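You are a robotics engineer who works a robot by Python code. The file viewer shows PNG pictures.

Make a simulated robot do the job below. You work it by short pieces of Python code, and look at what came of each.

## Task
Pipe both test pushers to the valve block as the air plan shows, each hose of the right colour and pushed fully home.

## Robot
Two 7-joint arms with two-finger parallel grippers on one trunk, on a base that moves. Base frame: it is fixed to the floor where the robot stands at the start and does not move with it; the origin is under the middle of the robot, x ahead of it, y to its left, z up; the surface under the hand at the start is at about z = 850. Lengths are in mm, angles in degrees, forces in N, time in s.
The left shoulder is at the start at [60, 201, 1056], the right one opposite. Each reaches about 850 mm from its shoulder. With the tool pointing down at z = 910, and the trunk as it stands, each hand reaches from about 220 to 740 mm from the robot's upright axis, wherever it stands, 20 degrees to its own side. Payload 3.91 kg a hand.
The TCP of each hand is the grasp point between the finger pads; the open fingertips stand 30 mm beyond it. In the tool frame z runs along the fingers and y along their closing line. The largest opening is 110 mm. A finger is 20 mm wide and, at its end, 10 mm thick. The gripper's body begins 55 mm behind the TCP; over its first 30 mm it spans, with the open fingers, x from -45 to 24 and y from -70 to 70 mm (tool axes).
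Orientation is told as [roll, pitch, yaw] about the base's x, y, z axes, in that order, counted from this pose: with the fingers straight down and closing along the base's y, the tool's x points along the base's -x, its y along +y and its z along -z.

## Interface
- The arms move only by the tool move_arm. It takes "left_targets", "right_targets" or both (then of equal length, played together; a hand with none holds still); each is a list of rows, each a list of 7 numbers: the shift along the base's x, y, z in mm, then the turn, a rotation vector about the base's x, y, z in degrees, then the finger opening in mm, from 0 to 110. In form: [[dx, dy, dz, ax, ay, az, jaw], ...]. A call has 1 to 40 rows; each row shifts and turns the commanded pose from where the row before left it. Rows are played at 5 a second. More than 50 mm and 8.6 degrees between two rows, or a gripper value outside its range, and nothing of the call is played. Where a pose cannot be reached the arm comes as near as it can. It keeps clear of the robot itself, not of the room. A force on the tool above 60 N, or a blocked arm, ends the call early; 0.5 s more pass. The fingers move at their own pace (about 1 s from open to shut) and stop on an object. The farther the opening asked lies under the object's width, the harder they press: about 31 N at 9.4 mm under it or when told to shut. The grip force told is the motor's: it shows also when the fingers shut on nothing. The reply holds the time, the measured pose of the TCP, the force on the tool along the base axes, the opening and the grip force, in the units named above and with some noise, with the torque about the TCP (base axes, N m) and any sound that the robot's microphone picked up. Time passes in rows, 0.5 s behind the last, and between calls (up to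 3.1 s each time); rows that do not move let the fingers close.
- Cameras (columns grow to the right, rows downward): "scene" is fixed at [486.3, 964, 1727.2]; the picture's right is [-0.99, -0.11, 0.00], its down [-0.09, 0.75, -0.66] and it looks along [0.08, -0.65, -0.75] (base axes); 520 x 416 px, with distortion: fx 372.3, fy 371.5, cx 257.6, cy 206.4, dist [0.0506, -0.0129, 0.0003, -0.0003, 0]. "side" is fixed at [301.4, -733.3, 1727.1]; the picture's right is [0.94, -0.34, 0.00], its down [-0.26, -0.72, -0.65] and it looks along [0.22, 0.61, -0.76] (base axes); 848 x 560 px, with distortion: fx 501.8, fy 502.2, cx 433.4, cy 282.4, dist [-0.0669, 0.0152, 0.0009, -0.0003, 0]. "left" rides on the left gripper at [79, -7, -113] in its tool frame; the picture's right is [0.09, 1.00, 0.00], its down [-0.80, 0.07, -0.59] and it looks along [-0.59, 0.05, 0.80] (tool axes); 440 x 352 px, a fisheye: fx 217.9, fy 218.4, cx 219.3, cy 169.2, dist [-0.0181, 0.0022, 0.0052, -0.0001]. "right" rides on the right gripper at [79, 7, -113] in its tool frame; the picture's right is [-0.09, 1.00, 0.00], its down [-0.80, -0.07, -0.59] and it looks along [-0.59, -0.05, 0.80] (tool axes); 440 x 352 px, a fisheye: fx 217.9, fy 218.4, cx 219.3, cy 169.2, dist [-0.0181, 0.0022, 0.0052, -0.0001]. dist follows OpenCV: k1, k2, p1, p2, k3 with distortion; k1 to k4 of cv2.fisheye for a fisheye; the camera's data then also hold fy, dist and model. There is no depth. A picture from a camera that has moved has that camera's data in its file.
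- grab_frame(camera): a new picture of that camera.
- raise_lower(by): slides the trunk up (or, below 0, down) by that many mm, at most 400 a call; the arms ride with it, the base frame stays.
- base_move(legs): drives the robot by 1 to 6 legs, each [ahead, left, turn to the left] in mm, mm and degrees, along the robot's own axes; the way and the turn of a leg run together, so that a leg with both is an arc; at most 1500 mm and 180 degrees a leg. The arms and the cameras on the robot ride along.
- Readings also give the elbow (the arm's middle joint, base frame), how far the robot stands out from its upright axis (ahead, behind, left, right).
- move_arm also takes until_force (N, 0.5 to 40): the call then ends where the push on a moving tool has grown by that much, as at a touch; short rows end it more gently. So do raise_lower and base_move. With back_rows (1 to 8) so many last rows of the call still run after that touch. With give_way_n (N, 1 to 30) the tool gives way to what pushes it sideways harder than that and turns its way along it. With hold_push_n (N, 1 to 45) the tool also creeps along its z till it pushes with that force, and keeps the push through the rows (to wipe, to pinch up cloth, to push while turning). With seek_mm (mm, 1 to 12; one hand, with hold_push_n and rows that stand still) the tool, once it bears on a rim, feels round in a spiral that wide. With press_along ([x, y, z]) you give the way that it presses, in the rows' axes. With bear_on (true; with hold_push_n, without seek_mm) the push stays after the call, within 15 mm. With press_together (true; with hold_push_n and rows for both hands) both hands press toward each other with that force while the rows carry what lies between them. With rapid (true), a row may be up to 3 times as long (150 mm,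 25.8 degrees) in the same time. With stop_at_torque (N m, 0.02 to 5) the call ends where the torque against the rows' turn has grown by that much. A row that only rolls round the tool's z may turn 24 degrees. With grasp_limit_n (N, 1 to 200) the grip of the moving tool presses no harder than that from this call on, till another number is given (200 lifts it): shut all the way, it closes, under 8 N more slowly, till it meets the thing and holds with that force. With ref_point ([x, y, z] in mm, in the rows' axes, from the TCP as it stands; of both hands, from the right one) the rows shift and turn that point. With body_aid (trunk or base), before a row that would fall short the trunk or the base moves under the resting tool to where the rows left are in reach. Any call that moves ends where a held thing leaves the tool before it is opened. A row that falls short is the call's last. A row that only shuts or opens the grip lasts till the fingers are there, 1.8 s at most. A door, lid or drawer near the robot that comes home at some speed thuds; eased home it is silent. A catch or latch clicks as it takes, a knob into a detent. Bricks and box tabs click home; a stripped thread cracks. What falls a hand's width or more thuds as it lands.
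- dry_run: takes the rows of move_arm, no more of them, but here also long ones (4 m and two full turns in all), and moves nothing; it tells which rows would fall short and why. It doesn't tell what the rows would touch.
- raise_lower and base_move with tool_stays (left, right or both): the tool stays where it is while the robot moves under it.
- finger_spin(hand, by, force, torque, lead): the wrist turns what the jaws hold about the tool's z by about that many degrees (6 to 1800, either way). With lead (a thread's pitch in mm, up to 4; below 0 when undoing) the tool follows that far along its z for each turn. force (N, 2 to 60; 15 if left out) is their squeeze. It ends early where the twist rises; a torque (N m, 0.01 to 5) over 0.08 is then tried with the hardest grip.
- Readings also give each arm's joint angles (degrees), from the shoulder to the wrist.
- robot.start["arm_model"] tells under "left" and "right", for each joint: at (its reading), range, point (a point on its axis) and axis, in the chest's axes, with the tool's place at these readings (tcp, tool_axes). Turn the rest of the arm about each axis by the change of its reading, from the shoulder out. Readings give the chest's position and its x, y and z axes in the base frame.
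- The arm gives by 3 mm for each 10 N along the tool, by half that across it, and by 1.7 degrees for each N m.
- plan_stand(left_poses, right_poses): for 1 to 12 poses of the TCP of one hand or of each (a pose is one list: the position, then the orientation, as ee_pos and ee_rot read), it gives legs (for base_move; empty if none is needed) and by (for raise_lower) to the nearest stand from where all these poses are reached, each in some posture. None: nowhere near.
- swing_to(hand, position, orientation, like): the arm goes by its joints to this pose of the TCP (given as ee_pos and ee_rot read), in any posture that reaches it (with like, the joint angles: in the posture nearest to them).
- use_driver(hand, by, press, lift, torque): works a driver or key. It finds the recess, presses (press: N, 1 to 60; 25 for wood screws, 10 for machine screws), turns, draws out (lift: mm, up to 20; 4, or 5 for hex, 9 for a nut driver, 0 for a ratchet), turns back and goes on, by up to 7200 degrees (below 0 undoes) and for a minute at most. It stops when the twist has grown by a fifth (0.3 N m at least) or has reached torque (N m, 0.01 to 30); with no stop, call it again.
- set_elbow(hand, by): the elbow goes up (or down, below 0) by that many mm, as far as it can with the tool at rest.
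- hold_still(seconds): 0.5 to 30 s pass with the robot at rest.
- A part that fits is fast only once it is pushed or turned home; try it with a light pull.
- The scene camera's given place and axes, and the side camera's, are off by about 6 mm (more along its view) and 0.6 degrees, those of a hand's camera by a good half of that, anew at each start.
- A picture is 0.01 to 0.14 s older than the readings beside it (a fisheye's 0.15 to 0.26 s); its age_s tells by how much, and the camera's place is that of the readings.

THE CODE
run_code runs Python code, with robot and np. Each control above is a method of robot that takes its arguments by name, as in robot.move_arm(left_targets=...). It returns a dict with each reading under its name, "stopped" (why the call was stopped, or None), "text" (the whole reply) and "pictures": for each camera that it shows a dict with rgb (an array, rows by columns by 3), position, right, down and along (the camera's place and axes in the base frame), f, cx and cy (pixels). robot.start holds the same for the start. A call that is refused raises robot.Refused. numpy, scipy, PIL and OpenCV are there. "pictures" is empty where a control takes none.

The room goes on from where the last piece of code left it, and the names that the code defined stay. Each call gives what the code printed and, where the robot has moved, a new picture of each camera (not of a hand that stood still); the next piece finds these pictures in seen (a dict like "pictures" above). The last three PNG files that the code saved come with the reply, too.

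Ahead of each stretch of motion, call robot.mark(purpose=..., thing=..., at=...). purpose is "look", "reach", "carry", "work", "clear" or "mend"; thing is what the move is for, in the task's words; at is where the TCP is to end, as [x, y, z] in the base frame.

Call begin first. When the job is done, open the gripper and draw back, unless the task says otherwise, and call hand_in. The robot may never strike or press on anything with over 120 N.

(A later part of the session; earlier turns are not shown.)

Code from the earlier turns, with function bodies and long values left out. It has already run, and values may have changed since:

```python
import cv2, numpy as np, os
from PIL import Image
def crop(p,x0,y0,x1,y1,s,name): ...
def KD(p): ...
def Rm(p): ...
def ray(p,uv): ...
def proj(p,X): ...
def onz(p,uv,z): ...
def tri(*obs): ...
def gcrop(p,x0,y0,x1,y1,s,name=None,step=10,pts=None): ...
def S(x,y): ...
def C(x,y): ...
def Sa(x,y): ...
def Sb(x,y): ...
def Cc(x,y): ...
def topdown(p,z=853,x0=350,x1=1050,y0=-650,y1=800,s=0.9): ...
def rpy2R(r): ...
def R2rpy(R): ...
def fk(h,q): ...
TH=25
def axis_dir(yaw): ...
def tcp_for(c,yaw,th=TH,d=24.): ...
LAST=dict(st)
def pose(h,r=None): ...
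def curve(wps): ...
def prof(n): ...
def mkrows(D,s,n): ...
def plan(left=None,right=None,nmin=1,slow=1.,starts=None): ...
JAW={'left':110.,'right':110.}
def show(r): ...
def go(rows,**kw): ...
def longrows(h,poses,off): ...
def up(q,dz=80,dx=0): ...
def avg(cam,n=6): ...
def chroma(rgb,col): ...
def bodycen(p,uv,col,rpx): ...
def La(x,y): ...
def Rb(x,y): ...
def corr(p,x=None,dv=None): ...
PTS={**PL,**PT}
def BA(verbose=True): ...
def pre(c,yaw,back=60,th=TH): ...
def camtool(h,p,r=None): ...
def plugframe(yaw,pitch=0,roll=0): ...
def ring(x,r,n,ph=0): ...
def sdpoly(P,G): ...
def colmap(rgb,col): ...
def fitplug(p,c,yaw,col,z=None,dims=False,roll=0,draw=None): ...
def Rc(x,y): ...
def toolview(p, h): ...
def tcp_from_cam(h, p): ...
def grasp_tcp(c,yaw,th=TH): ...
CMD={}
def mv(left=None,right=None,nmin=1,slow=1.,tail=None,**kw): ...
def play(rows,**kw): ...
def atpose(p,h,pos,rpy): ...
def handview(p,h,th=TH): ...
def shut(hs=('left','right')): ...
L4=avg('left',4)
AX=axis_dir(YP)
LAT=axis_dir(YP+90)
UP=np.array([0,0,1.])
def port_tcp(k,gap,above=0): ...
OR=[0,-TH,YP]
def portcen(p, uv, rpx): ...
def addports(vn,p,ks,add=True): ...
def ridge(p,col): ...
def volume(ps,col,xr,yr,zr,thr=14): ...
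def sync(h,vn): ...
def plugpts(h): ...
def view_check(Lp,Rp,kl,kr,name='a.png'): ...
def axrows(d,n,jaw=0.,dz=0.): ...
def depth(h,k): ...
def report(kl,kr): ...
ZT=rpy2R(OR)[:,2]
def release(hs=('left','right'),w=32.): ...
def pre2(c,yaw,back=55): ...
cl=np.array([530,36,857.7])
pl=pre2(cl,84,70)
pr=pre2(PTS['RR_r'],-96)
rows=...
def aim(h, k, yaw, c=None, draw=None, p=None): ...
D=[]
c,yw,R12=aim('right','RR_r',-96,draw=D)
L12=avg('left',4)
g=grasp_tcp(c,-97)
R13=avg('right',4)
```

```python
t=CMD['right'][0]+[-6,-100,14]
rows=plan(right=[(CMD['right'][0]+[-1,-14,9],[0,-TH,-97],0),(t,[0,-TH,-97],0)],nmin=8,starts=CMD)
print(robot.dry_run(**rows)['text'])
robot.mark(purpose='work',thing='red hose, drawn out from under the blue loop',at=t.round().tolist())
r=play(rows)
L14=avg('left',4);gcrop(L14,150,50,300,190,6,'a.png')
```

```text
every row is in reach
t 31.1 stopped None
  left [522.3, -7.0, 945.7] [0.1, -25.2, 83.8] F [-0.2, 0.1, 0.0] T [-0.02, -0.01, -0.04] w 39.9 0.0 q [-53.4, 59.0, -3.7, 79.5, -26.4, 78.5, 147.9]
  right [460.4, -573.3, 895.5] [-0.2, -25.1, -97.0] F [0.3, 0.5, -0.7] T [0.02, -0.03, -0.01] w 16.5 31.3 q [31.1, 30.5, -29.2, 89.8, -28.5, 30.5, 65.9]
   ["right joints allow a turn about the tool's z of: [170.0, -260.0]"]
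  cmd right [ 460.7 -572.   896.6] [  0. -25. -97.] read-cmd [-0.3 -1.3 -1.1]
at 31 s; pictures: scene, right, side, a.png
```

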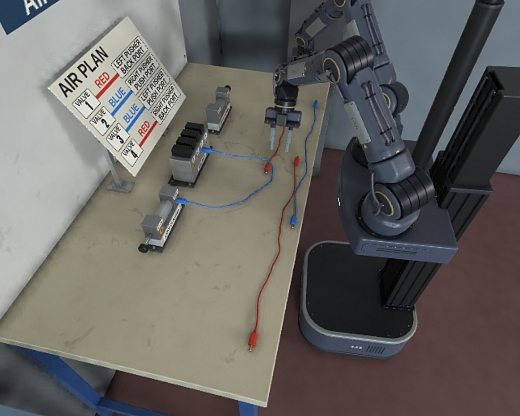

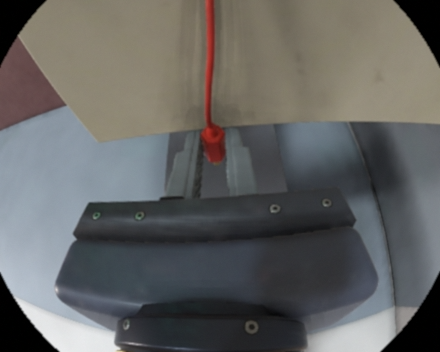

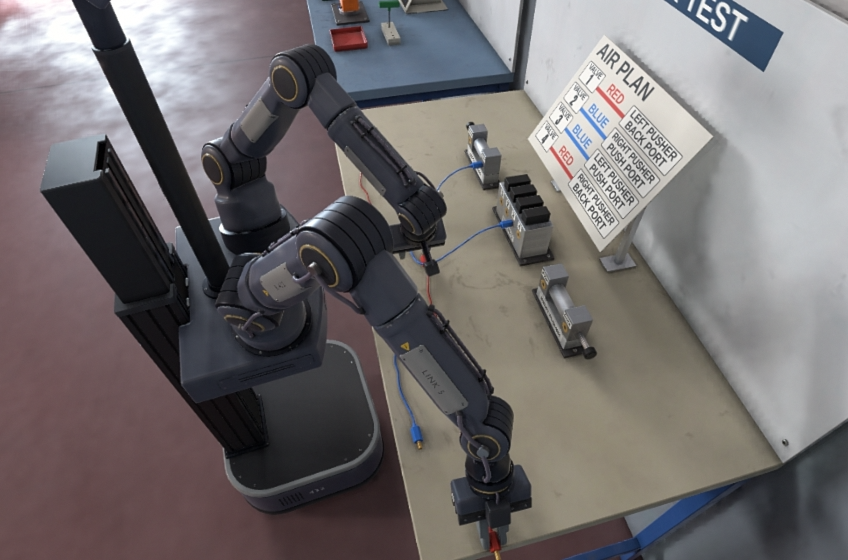

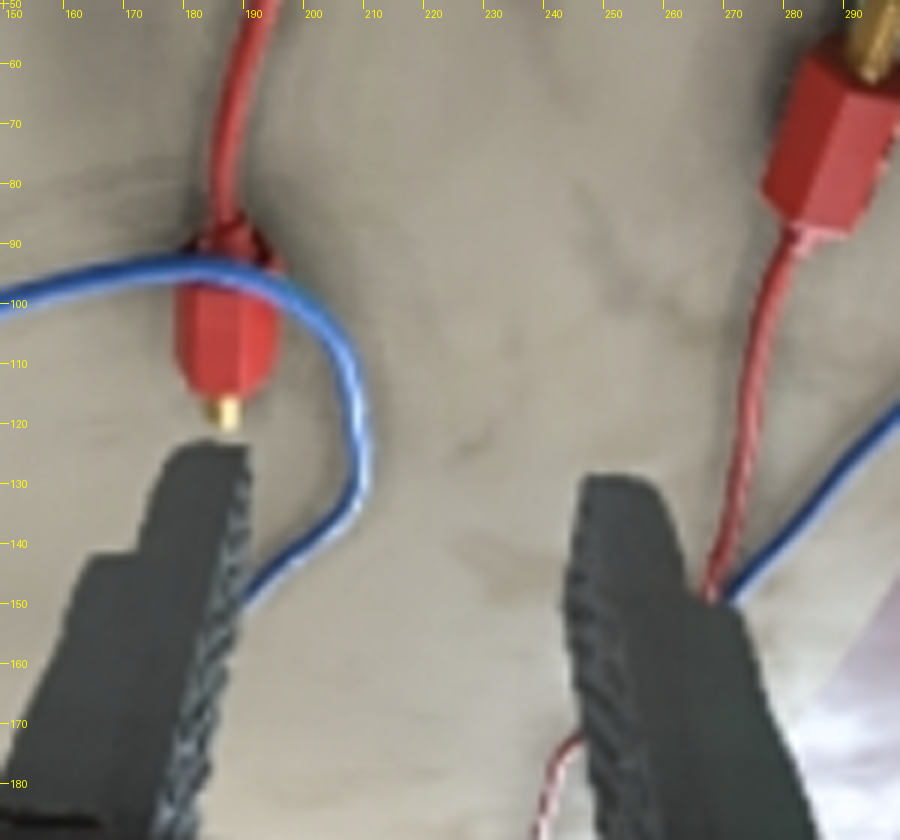

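```python
S14=avg('side',4);C14=avg('scene',4)
D=[];q=corr(L14);c=onz(q,(187,101),857.7);print(c)
f=fitplug(q,c,80,'R',draw=D);print(f)
P,v=volume([L14,C14],'B',(520,700),(-20,120),(848,920),18)
for x in range(530,700,10):
    m=(abs(P[:,0]-x)<2)&(P[:,1]<60)
    if m.any(): print(x,P[m][np.argmax(v[m])],v[m].max().round())
Image.fromarray(np.hstack([D[0],np.array(gcrop(C14,250,145,285,180,11)).repeat(1,0)[:385].tolist() and np.array(gcrop(C14,250,145,285,180,11).resize((392,392))),np.array(gcrop(S14,405,240,445,280,10).resize((392,392)))])).save('a.png')
gcrop(L14,0,0,330,200,4,'b.png',step=20)
```

```text
[560.97996043  27.18609125 857.7       ]
(array([560.81945109,  29.4443158 , 857.7       ]), np.float64(81.21756753000588), array([  8.4,  26.1, -13.6]), 0.305)
540 [540.  40. 858.] 58.0
550 [550.  46. 898.] 34.0
560 [560.   8. 868.] 40.0
570 [570.   6. 872.] 60.0
580 [580.   6. 874.] 53.0
590 [590.   6. 876.] 43.0
600 [600.  10. 878.] 51.0
610 [610.  10. 880.] 48.0
620 [620.  12. 882.] 61.0
630 [630.  16. 884.] 48.0
640 [640.  18. 886.] 46.0
650 [650.  20. 890.] 57.0
660 [660.  24. 892.] 54.0
670 [670.  26. 896.] 61.0
680 [680.  28. 898.] 68.0
690 [690.  30. 902.] 63.0
at 31 s; pictures: a.png, b.png
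```

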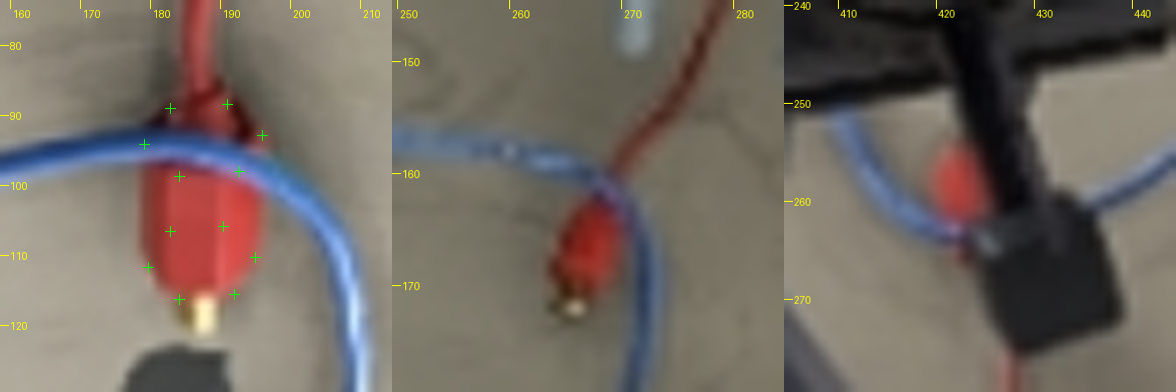

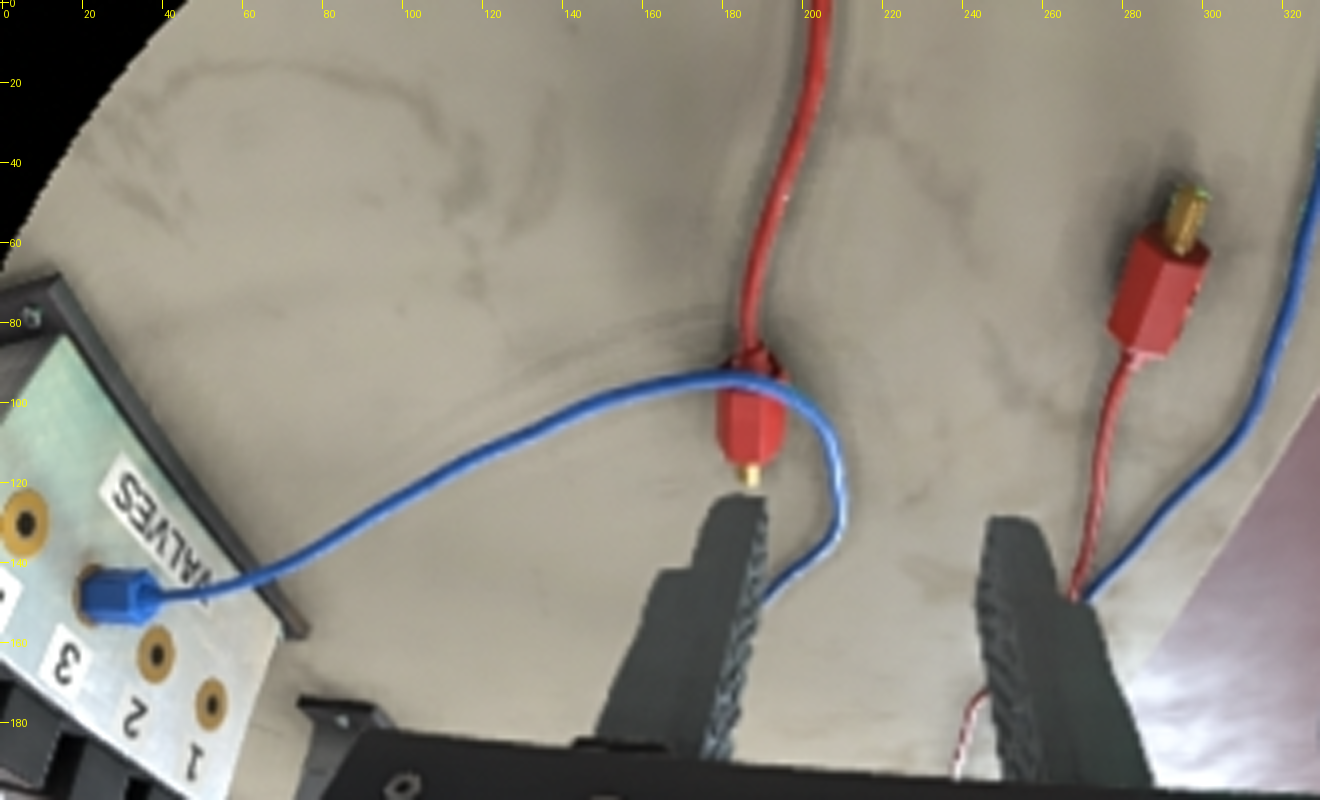

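```python
P,v=volume([L14,C14],'B',(520,640),(10,200),(846,880),18)
for y in range(14,200,8):
    m=(abs(P[:,1]-y)<1.5)&(P[:,0]<(556 if y<70 else 640))
    if m.any(): print(y,P[m][np.argmax(v[m])],v[m].max().round())
print(onz(corr(L14),np.array([(207,107),(209,118),(209,128),(206,136),(200,141),(190.5,149.5)]),853).round(1))
print(onz(corr(C14),np.array([(272,166),(272.5,172),(272,178),(270,183),(266,187),(260,191)]),853).round(1))
gcrop(C14,200,140,300,220,10,'a.png',step=5)
```

```text
14 [548.  14. 866.] 36.0
22 [544.  22. 864.] 42.0
30 [542.  30. 860.] 54.0
38 [540.  38. 860.] 57.0
46 [540.  46. 862.] 58.0
54 [538.  54. 868.] 57.0
62 [540.  62. 872.] 56.0
70 [540.  70. 862.] 51.0
78 [542.  78. 862.] 40.0
86 [544.  86. 846.] 41.0
94 [546.  94. 852.] 46.0
102 [552. 102. 852.] 44.0
110 [560. 110. 852.] 38.0
118 [564. 118. 850.] 37.0
126 [570. 126. 850.] 34.0
[[541.8  41.3 853. ]
 [540.8  59.5 853. ]
 [542.1  77.9 853. ]
 [547.1  94.2 853. ]
 [556.  105.4 853. ]
 [571.7 126.2 853. ]]
[[544.   15.9 853. ]
 [539.5  45.4 853. ]
 [538.4  74.4 853. ]
 [542.7  98.6 853. ]
 [553.9 118.6 853. ]
 [571.2 138.9 853. ]]
at 31 s; pictures: a.png
```

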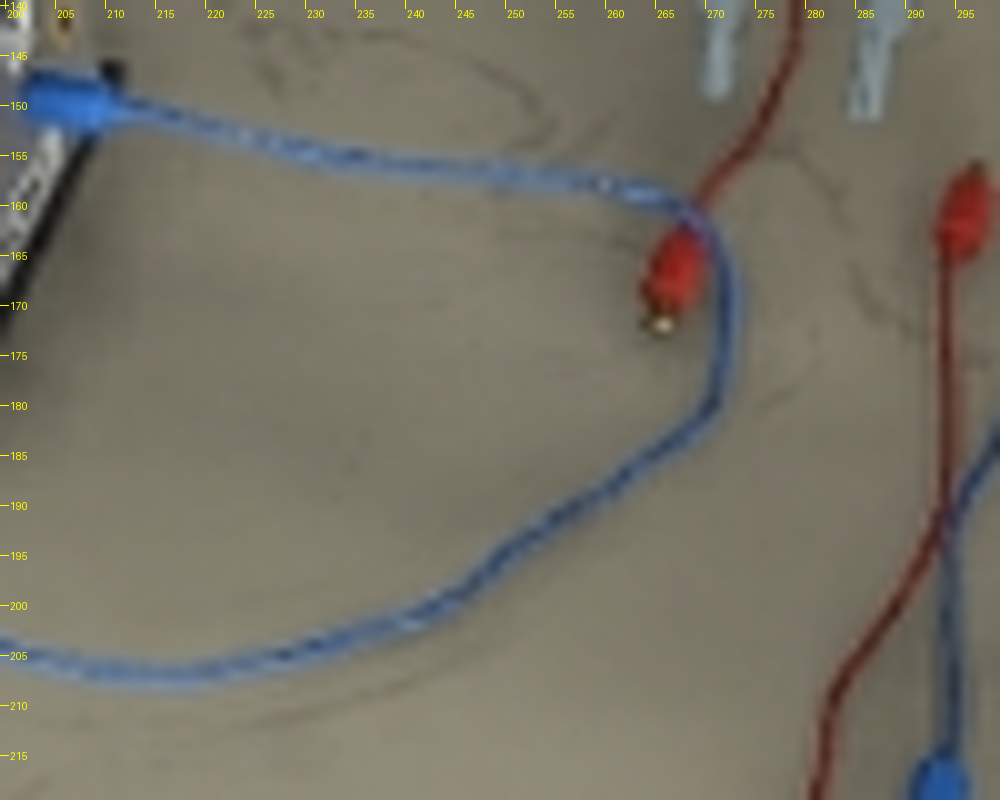

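```python
pc,rc=tcp_from_cam('left',corr(L14));print(pc,pose('left')[0])
CMD['left']=((pc+pose('left')[0])/2,CMD['left'][1])
o=[0,-15,86];zt=rpy2R(o)[:,2];g=np.array([540.5,73,853.8])-30*zt
robot.mark(purpose='mend',thing='blue hose loop lying over the red plug',at=g.round().tolist())
r=mv(left=[(g-zt*32+[0,0,0],o,24),(g,o,24)],nmin=6,tail=[[0,0,0,0,0,0,1.]])
L15=avg('left',3);gcrop(L15,150,50,300,190,6,'a.png')
```

```text
[524.08599023  -6.65382254 946.88542326] [522.3  -7.  945.7]
t 33.4 stopped None
  left [539.1, 65.4, 882.5] [0.0, -15.3, 85.9] F [-0.4, -0.2, 0.3] T [0.02, 0.0, -0.01] w 2.8 31.3 q [-42.7, 54.2, -5.1, 95.8, -28.5, 56.2, 146.2]
  right [460.3, -573.4, 895.4] [-0.1, -25.1, -97.0] F [-0.4, 0.4, 0.6] T [0.01, 0.01, -0.01] w 16.5 31.1 q [31.2, 30.6, -29.2, 89.8, -28.4, 30.5, 65.9]
   ["left joints allow a turn about the tool's z of: [340.0, -90.0]"]
  cmd left [540.   65.3 882.8] [  0. -15.  86.] read-cmd [-0.9  0.1 -0.3]
at 33 s; pictures: scene, left, side, a.png
```

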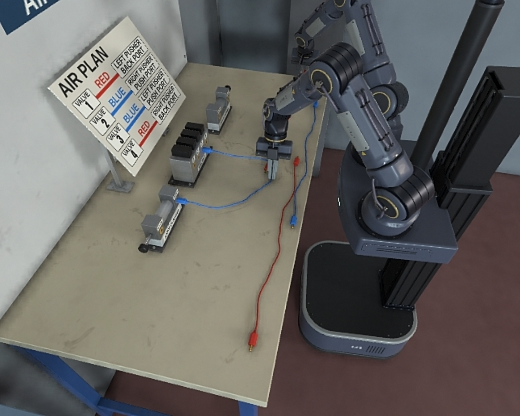

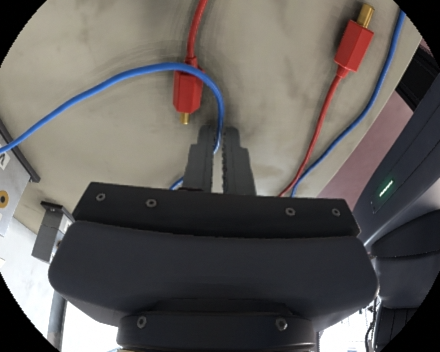

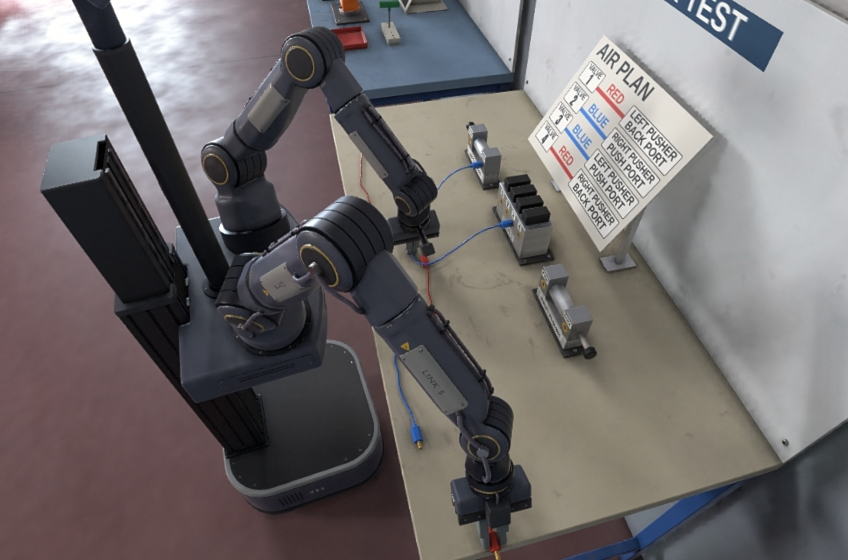

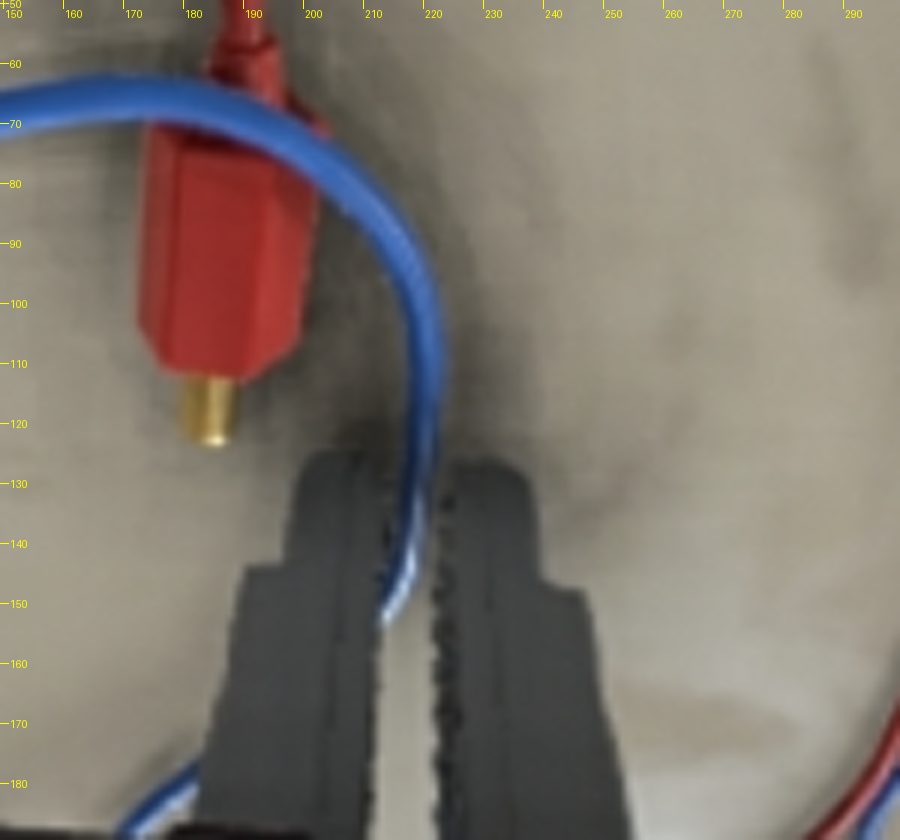

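```python
p0=CMD['left'][0].copy();t=p0+[6,112,7]
robot.mark(purpose='mend',thing='blue hose loop, lifted off the red plug',at=t.round().tolist())
r=mv(left=[(p0+[0,4,34],o,1),(p0+[3,65,42],o,1),(t,o,1)],nmin=8)
L16=avg('left',3)
```

```text
t 35.5 stopped None
  left [546.0, 177.1, 890.0] [0.0, -15.3, 86.0] F [1.3, -1.2, -1.1] T [-0.03, 0.0, 0.01] w 2.8 31.0 q [-34.0, 43.3, -9.9, 108.4, -33.9, 49.5, 138.7]
  right [460.3, -573.5, 895.3] [-0.1, -25.1, -97.0] F [0.5, -0.3, 0.0] T [-0.02, 0.01, -0.01] w 16.5 31.2 q [31.2, 30.5, -29.1, 89.7, -28.4, 30.7, 65.8]
   ["left joints allow a turn about the tool's z of: [340.0, -110.0]"]
  cmd left [546.  177.3 889.8] [  0. -15.  86.] read-cmd [ 0.  -0.2  0.2]
at 35 s; pictures: scene, left, side
```

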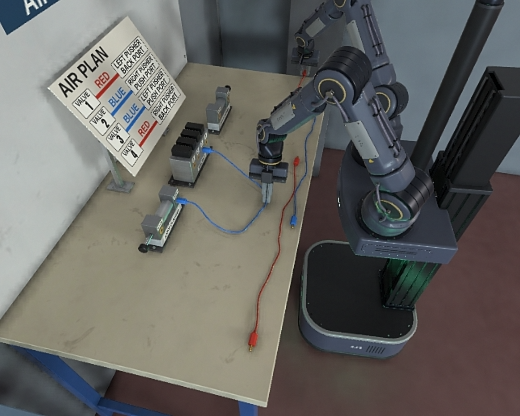

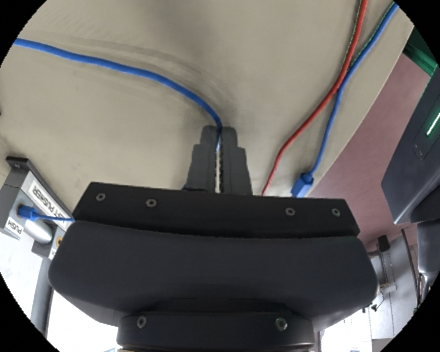

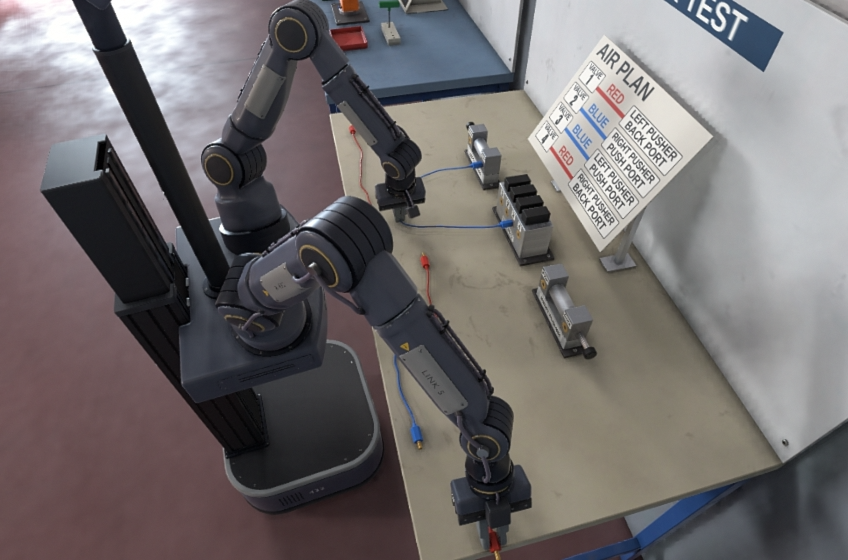

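```python
S16=avg('side',3)
uv=bodycen(S16,proj(corr(S16),[561,27,857.7]),'R',4);c=onz(corr(S16),uv,857.7);print(c)
robot.mark(purpose='clear',thing='blue hose loop',at=(CMD['left'][0]+[0,-10,40]).round().tolist())
r=play({'left_targets':[[0,0,0,0,0,0,22.]]})
pl=pre2(c,82,45)
robot.mark(purpose='reach',thing='red hose, inner plug for valve 4',at=pl.round().tolist())
r=mv(left=[(CMD['left'][0]+[0,-14,40],[0,-17,86],30),(pl,[0,-TH,82],40)],nmin=6)
D=[];c,yw,L17=aim('left','RR_l',82,c=c,draw=D);Image.fromarray(D[0]).save('a.png')
```

```text
[559.59743746  23.6811496  857.7       ]
t 36.2 stopped None
  left [545.7, 177.2, 890.5] [0.0, -15.3, 86.0] F [0.6, 0.7, 0.2] T [0.01, 0.02, 0.02] w 21.6 0.0 q [-34.0, 43.3, -9.9, 108.4, -33.9, 49.6, 138.7]
  right [460.3, -573.4, 895.4] [-0.1, -25.2, -97.0] F [-0.8, -0.6, 0.1] T [0.02, 0.0, 0.04] w 16.5 30.9 q [31.2, 30.5, -29.1, 89.7, -28.4, 30.7, 65.8]
   ["left joints allow a turn about the tool's z of: [340.0, -110.0]"]
  cmd left [546.  177.3 889.8] [  0. -15.  86.] read-cmd [-0.3 -0.1  0.7]
t 38.2 stopped None
  left [554.6, -8.2, 922.2] [-0.2, -25.0, 82.1] F [0.8, -0.2, -0.4] T [0.05, 0.0, -0.03] w 39.8 0.1 q [-50.8, 63.6, -4.5, 74.7, -28.2, 76.8, 144.3]
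  right [460.2, -573.3, 895.5] [-0.1, -25.2, -97.0] F [0.3, -0.2, 0.4] T [0.01, -0.01, 0.01] w 16.5 31.3 q [31.1, 30.5, -29.2, 89.8, -28.5, 30.5, 66.0]
   ["left joints allow a turn about the tool's z of: [340.0, -70.0]"]
  cmd left [555.1  -8.2 923.4] [ -0. -25.  82.] read-cmd [-0.5  0.  -1.2]
left RR_l tcp [555.   -8.1 922.7] [ -0.2 -25.   82.1] plug [559.1  25.8 857.7] 81.3 [ 8.7 26.1  2.1] 0.06 free dims [ 8.7 25.5  0.8]
at 38 s; pictures: scene, left, side, a.png
```

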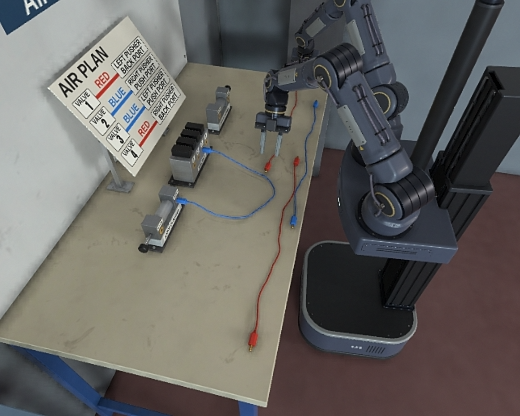

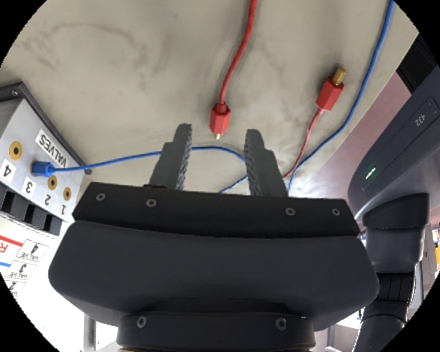

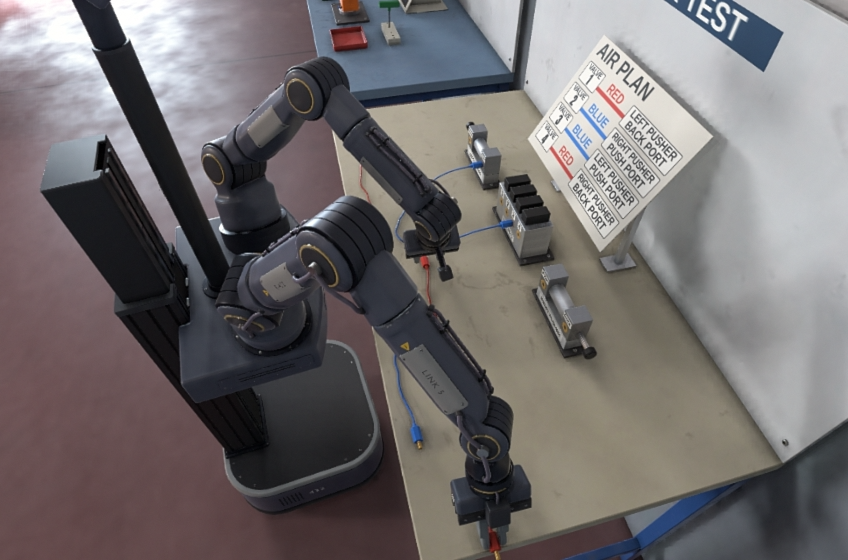

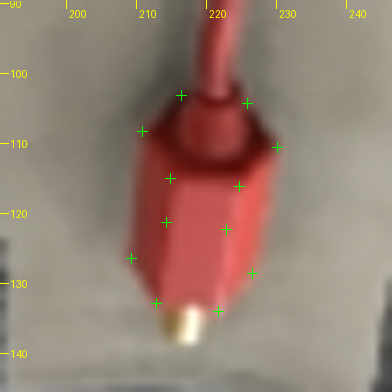

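```python
g=grasp_tcp(c,81.3)
robot.mark(purpose='reach',thing='red hose, inner plug for valve 4',at=g.round().tolist())
r=mv(left=[(g,[0,-TH,81.3],34)],nmin=4,tail=[[0,0,0,0,0,0,0.]])
L18=avg('left',4);print(tcp_from_cam('left',corr(L18)))
R18=avg('right',4)
Image.fromarray(np.hstack([np.array(gcrop(p,190,110,245,175,6)) for p in(L4,L18,R13,R18)])).save('a.png')
```

```text
t 40.0 stopped None
  left [557.9, 12.3, 882.4] [0.1, -25.0, 81.0] F [-1.0, -0.2, 0.4] T [-0.01, 0.0, -0.03] w 16.4 31.4 q [-48.1, 64.9, -4.6, 79.8, -30.7, 69.9, 145.3]
  right [460.3, -573.5, 895.3] [-0.1, -25.1, -97.0] F [1.3, -0.1, -0.3] T [0.0, 0.01, 0.03] w 16.5 31.3 q [31.1, 30.5, -29.2, 89.8, -28.5, 30.5, 65.9]
   ["left joints allow a turn about the tool's z of: [340.0, -70.0]"]
  cmd left [557.1  12.8 882.6] [ -0.  -25.   81.3] read-cmd [ 0.8 -0.5 -0.2]
(array([557.4247114 ,  13.2553924 , 884.17178388]), array([  0.10382161, -24.84917043,  81.14512531]))
at 40 s; pictures: scene, left, side, a.png
```

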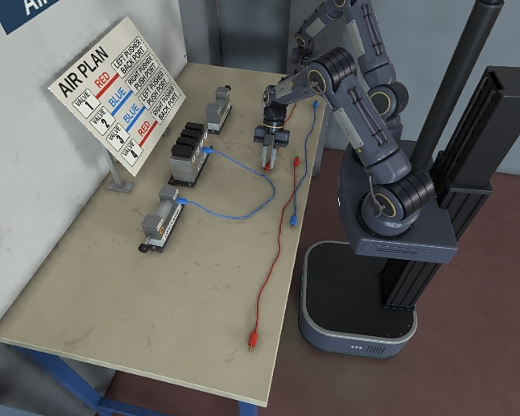

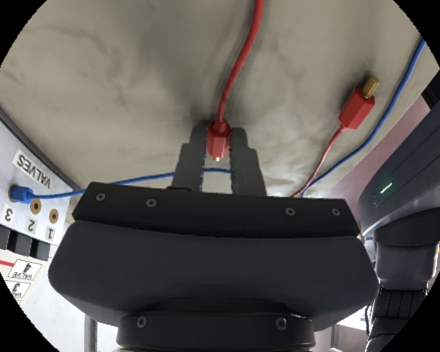

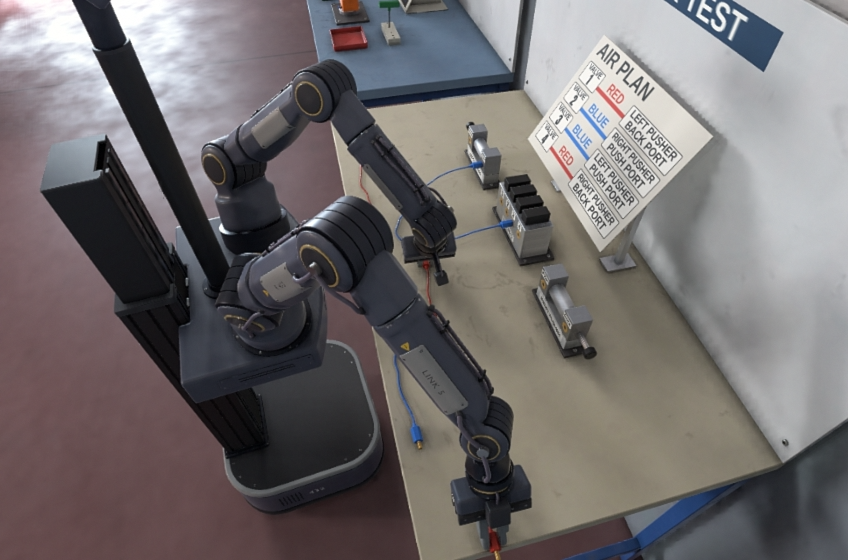

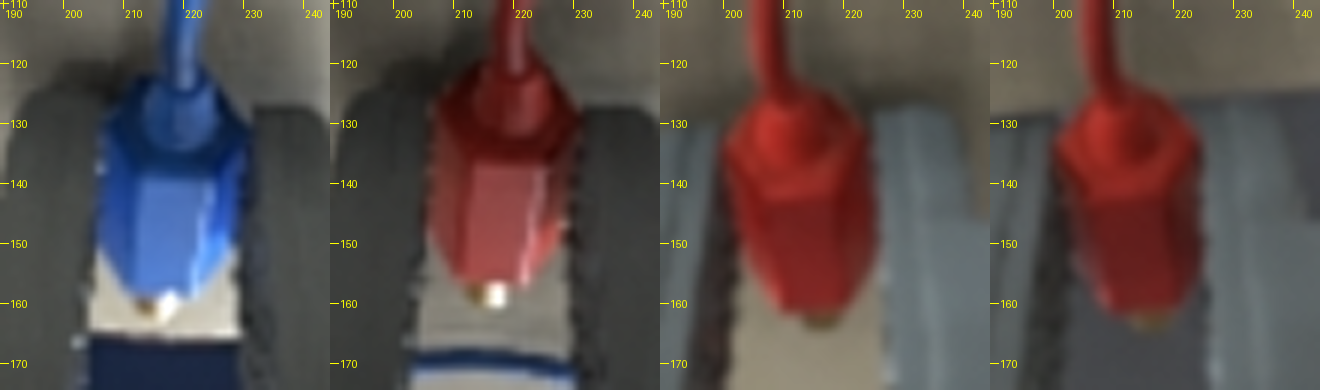

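```python
DR={'left':27.1,'right':26.1};TP={'left':42.,'right':43.}
def ptcp(h,k,gap,above=0): return PTS[k]-AX*(TP[h]+gap)+UP*(DR[h]+above)
def plugpts(h):
    c=CMD[h][0]-UP*DR[h];return np.array([c+AX*TP[h],c+AX*(TP[h]-14)])
def report(kl,kr):
    for h,k in(('left',kl),('right',kr)):
        if k is None: continue
        d=pose(h)[0]-PTS[k];F=np.array(LAST[h+'_ft_force'])
        print('  ',h,k,'depth',round(d@AX+TP[h],1),'lat',round(d@LAT,1),'dz',round(d[2]-DR[h],1),'F ax/lat/z',round(F@AX,1),round(F@LAT,1),F[2])
CMD['right']=((pose('right')[0]+CMD['right'][0]+tcp_from_cam('right',corr(R18))[0])/3,CMD['right'][1])
JAW.update(left=0.,right=0.)
rows=plan(left=[(CMD['left'][0]+[10,-12,42],[0,-TH,70],0),(ptcp('left','V4',38,16),[0,-TH,2],0),(ptcp('left','V4',5),OR,0)],
          right=[(CMD['right'][0]+[22,40,34],[0,-TH,-86],0),(ptcp('right','Rout',38,16)+[0,-14,0],[0,-TH,-14],0),(ptcp('right','Rout',5),OR,0)],slow=1.25,starts=CMD)
print(len(rows['left_targets']),robot.dry_run(**rows)['text'])
robot.mark(purpose='carry',thing='red hose to valve 4 and right pusher back port',at=ptcp('left','V4',5).round().tolist())
r=play(rows);report('V4','Rout')
L19=avg('left',4);R19=avg('right',4)
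for h,p in(('left',L19),('right',R19)): print(h,tcp_from_cam(h,corr(p)))
view_check(L19,R19,'V4','Rout')
```

```text
16 every row is in reach
t 43.8 stopped None
  left [729.4, -10.5, 938.4] [0.2, -25.3, -6.3] F [0.4, 0.5, 0.1] T [-0.03, 0.01, -0.04] w 16.3 31.2 q [-28.1, 60.7, 11.0, 70.1, -52.5, 48.6, 57.4]
  right [700.2, -277.5, 936.5] [0.4, -25.2, -6.4] F [-0.3, -0.5, -0.7] T [0.02, 0.01, 0.01] w 16.6 31.3 q [20.6, 30.1, 5.1, 93.8, -31.9, 28.4, 9.4]
   ["left joints allow a turn about the tool's z of: [230.0, -170.0]", "right joints allow a turn about the tool's z of: [230.0, -200.0]"]
  cmd left [729.3 -10.3 937.6] [ -0.  -25.   -6.1] read-cmd [ 0.1 -0.2  0.8]
  cmd right [ 699.2 -278.1  936.7] [  0.  -25.   -6.1] read-cmd [ 1.   0.6 -0.2]
   left V4 depth -4.9 lat -0.2 dz 0.8 F ax/lat/z 0.3 0.5 0.1
   right Rout depth -4.1 lat 0.7 dz -0.2 F ax/lat/z -0.2 -0.5 -0.7
left (array([728.79386906, -10.3813609 , 938.45959364]), array([  0.09985609, -25.22744543,  -6.25605146]))
right (array([ 699.14568512, -279.43886746,  936.69370343]), array([  0.59102254, -25.2299266 ,  -6.44990855]))
at 44 s; pictures: scene, right, left, side, a.png
```

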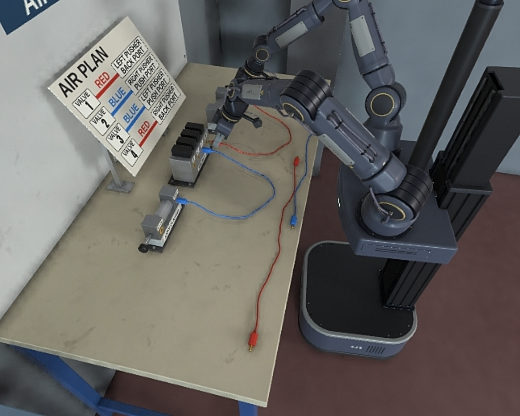

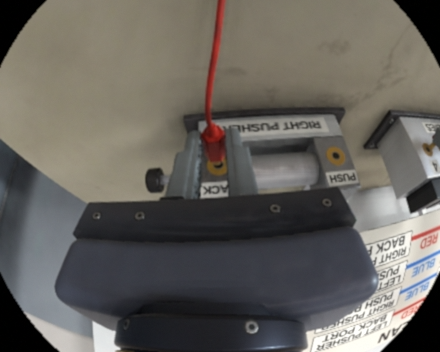

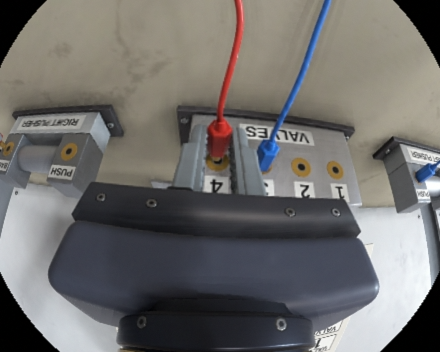

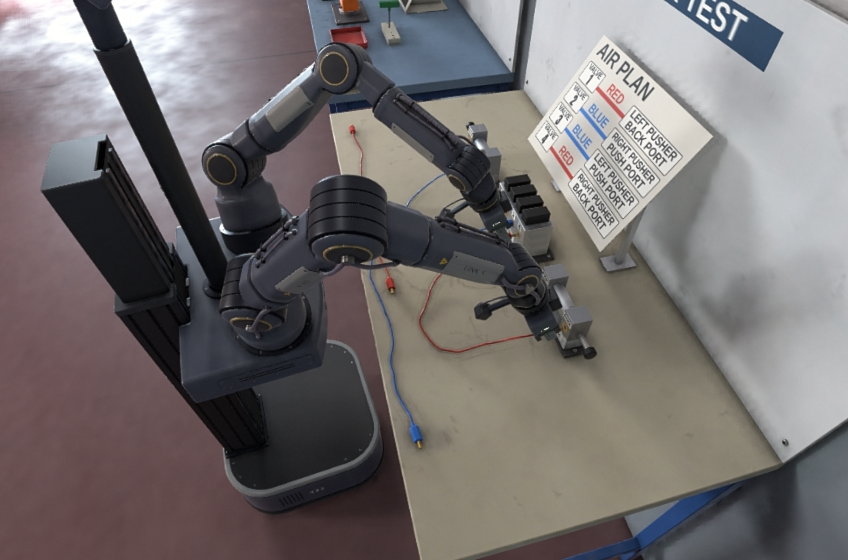

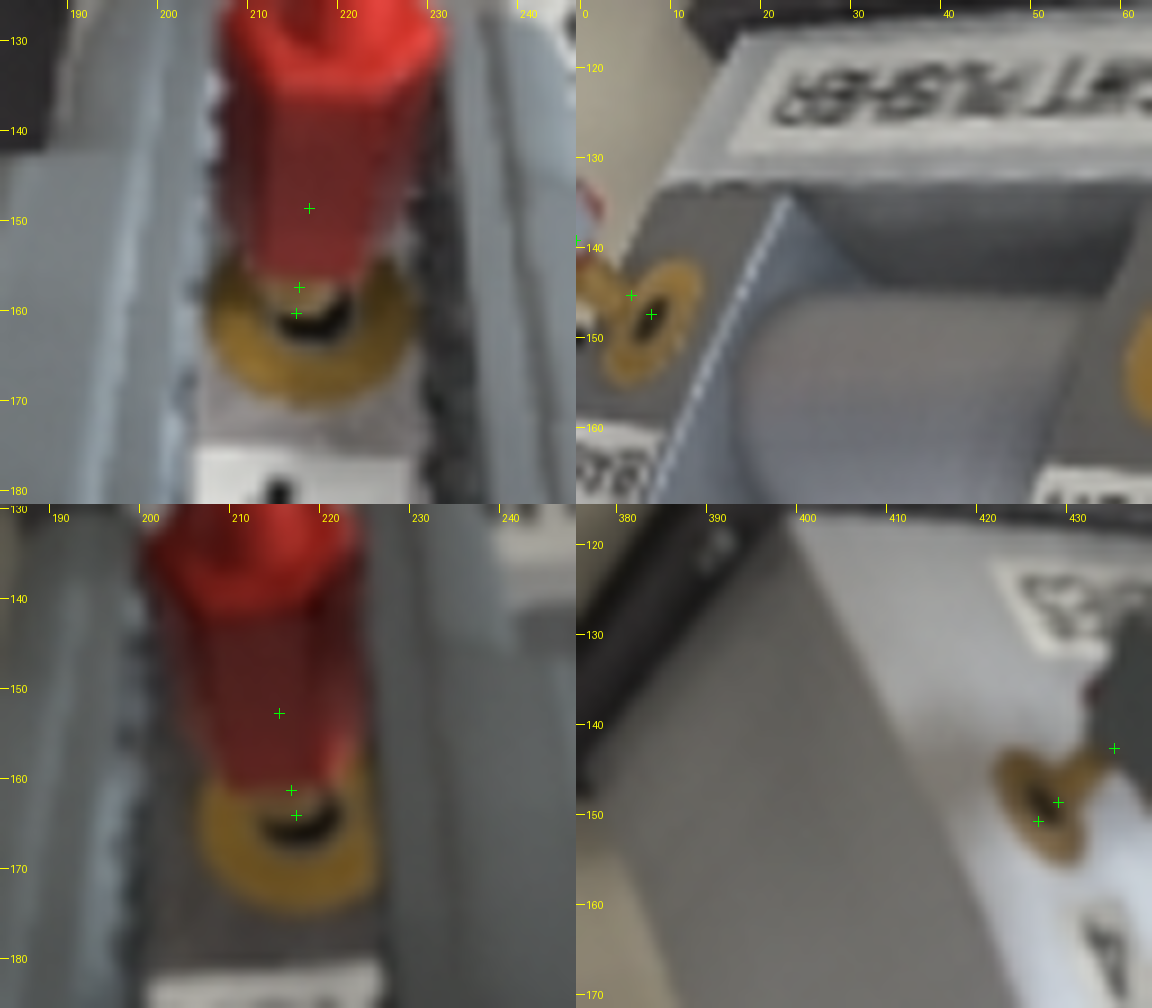

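```python
def insert(cl,cr,total=25.,lim=24):
    rows={}
    for h,cc in(('left',cl),('right',cr)):
        if cc is None: continue
        rows[h+'_targets']=[list(LAT*cc[0]+UP*cc[1]+AX*1.)+[0,0,0,0]]+axrows(total-1-8,5)+axrows(8,3,dz=-.5)
    return play(rows,until_force=lim)
robot.mark(purpose='work',thing='red hose plugs into valve 4 and right pusher back port',at=ptcp('left','V4',-14).round().tolist())
r=insert((1.2,0.1),(0.4,0.5));report('V4','Rout')
def check(kl,kr):
    Lp=avg('left',3);Rp=avg('right',3)
    for h,p in(('left',Lp),('right',Rp)):
        pc=tcp_from_cam(h,corr(p))[0];CMD[h]=((pc+pose(h)[0])/2,np.array(OR,float));print(h,pc.round(1))
    view_check(Lp,Rp,kl,kr);return Lp,Rp
L20,R20=check('V4','Rout')
```

```text
t 46.0 stopped None
  left [749.3, -11.0, 936.6] [0.3, -24.5, -6.2] F [-11.9, 2.6, 1.5] T [0.09, 0.23, 0.03] w 16.3 31.2 q [-26.8, 64.1, 12.0, 63.0, -50.7, 51.5, 52.7]
  right [720.0, -279.1, 935.9] [0.0, -24.2, -6.2] F [-10.0, 1.0, -0.6] T [0.06, 0.24, -0.01] w 16.7 31.0 q [19.6, 33.6, 5.3, 87.9, -31.5, 32.0, 9.0]
   ["left joints allow a turn about the tool's z of: [230.0, -170.0]", "right joints allow a turn about the tool's z of: [230.0, -200.0]", 'heard: snap, snap']
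  cmd left [754.3 -11.8 937.2] [ -0.  -25.   -6.1] read-cmd [-5.   0.8 -0.6]
  cmd right [ 724.1 -280.4  936.7] [  0.  -25.   -6.1] read-cmd [-4.1  1.3 -0.8]
   left V4 depth 15.0 lat 1.5 dz -1.0 F ax/lat/z -12.1 1.3 1.5
   right Rout depth 15.8 lat 1.2 dz -0.8 F ax/lat/z -10.0 -0.1 -0.6
left [749.4 -11.8 938.5]
right [ 719.3 -279.5  934.8]
at 46 s; pictures: scene, right, left, side, a.png
```

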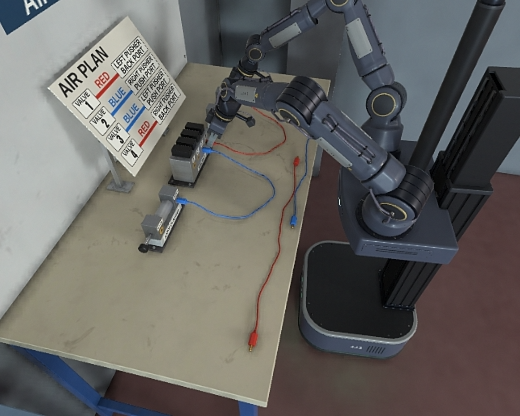

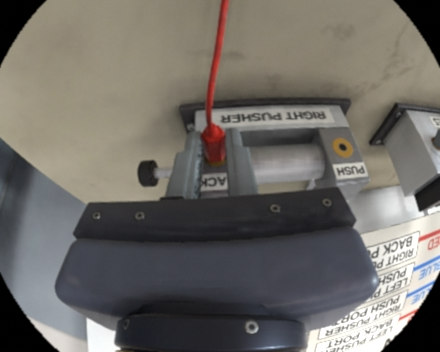

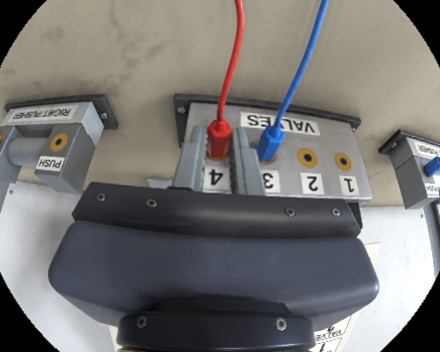

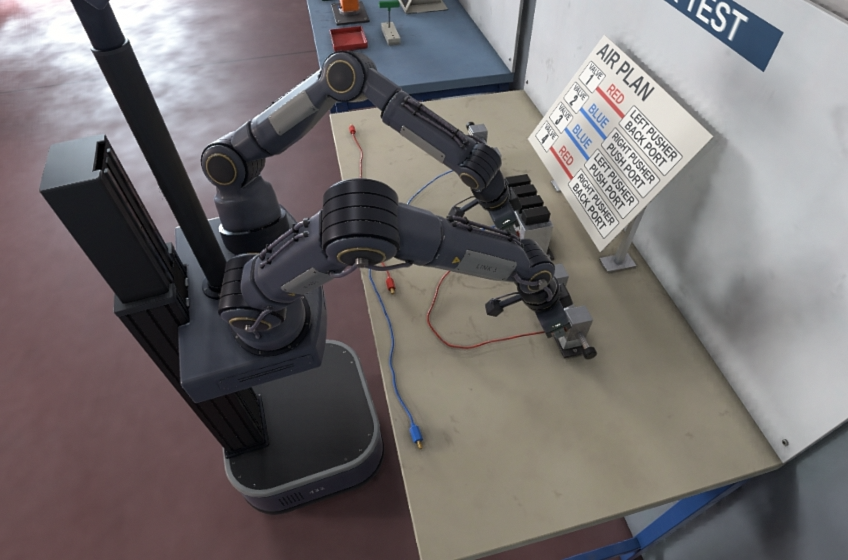

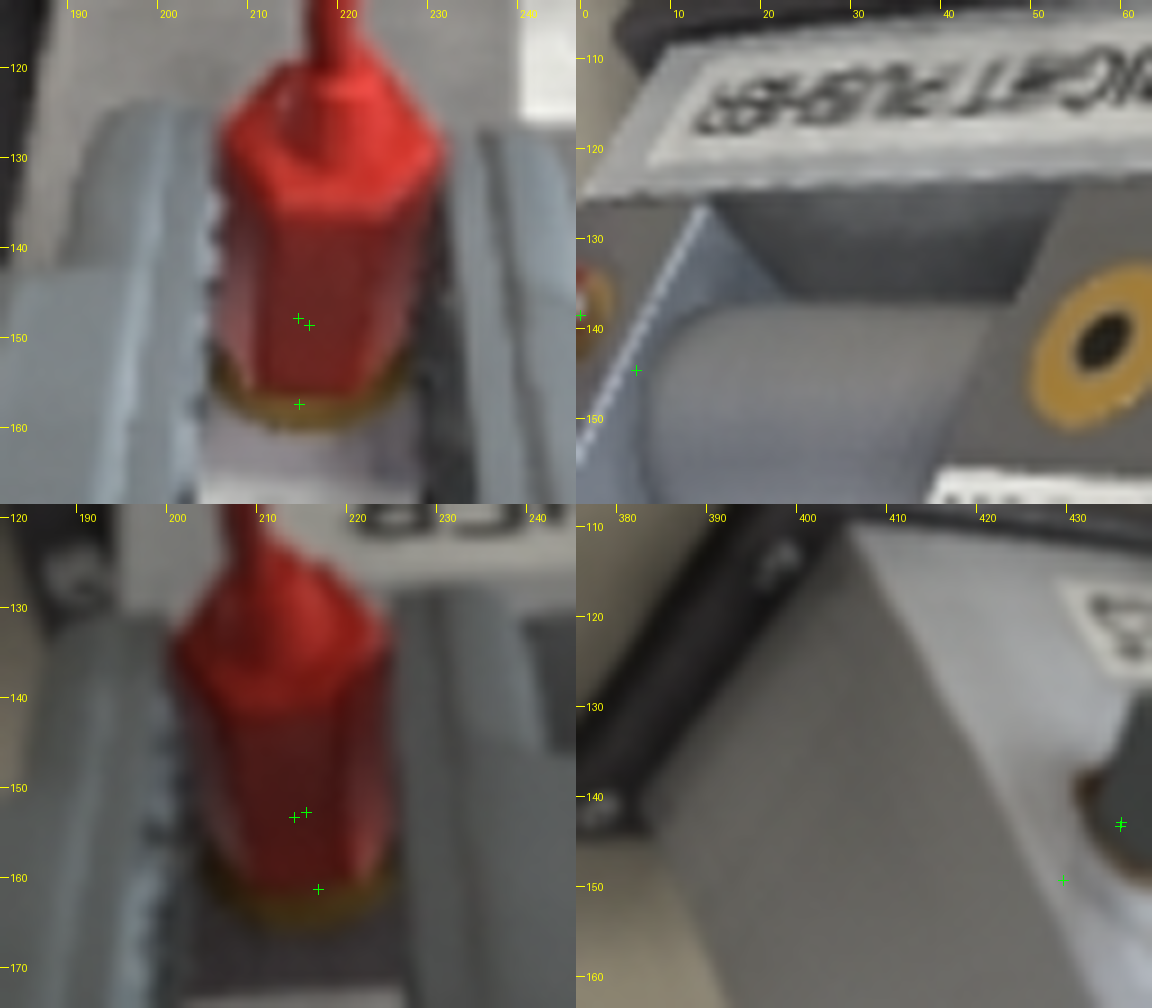

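```python
robot.mark(purpose='work',thing='light pull on the red hose plugs',at=ptcp('left','V4',-14).round().tolist())
r=play({'left_targets':axrows(-9.5,4,dz=.5),'right_targets':axrows(-8.5,4,dz=.5)});report('V4','Rout')
L21,R21=check('V4','Rout')
```

```text
t 47.3 stopped None
  left [749.0, -10.7, 936.2] [-0.2, -25.4, -6.2] F [5.3, -1.3, -0.8] T [-0.08, -0.14, -0.07] w 16.3 30.9 q [-27.1, 62.8, 11.4, 65.5, -51.4, 49.7, 54.2]
  right [718.5, -278.8, 935.1] [0.0, -25.4, -6.3] F [7.4, -1.8, -3.9] T [-0.01, -0.05, -0.04] w 16.7 31.2 q [19.4, 32.4, 4.7, 90.0, -32.1, 29.7, 9.7]
   ["left joints allow a turn about the tool's z of: [230.0, -170.0]", "right joints allow a turn about the tool's z of: [230.0, -200.0]"]
  cmd left [739.9 -10.4 938.1] [  0.  -25.   -6.1] read-cmd [ 9.1 -0.3 -1.9]
  cmd right [ 711.2 -278.4  935.9] [  0.  -25.   -6.1] read-cmd [ 7.3 -0.4 -0.8]
   left V4 depth 14.7 lat 1.7 dz -1.4 F ax/lat/z 5.4 -0.7 -0.8
   right Rout depth 14.3 lat 1.4 dz -1.6 F ax/lat/z 7.5 -1.0 -3.9
left [748.6 -10.9 938.2]
right [ 719.3 -279.6  935.2]
at 47 s; pictures: scene, side, a.png
```

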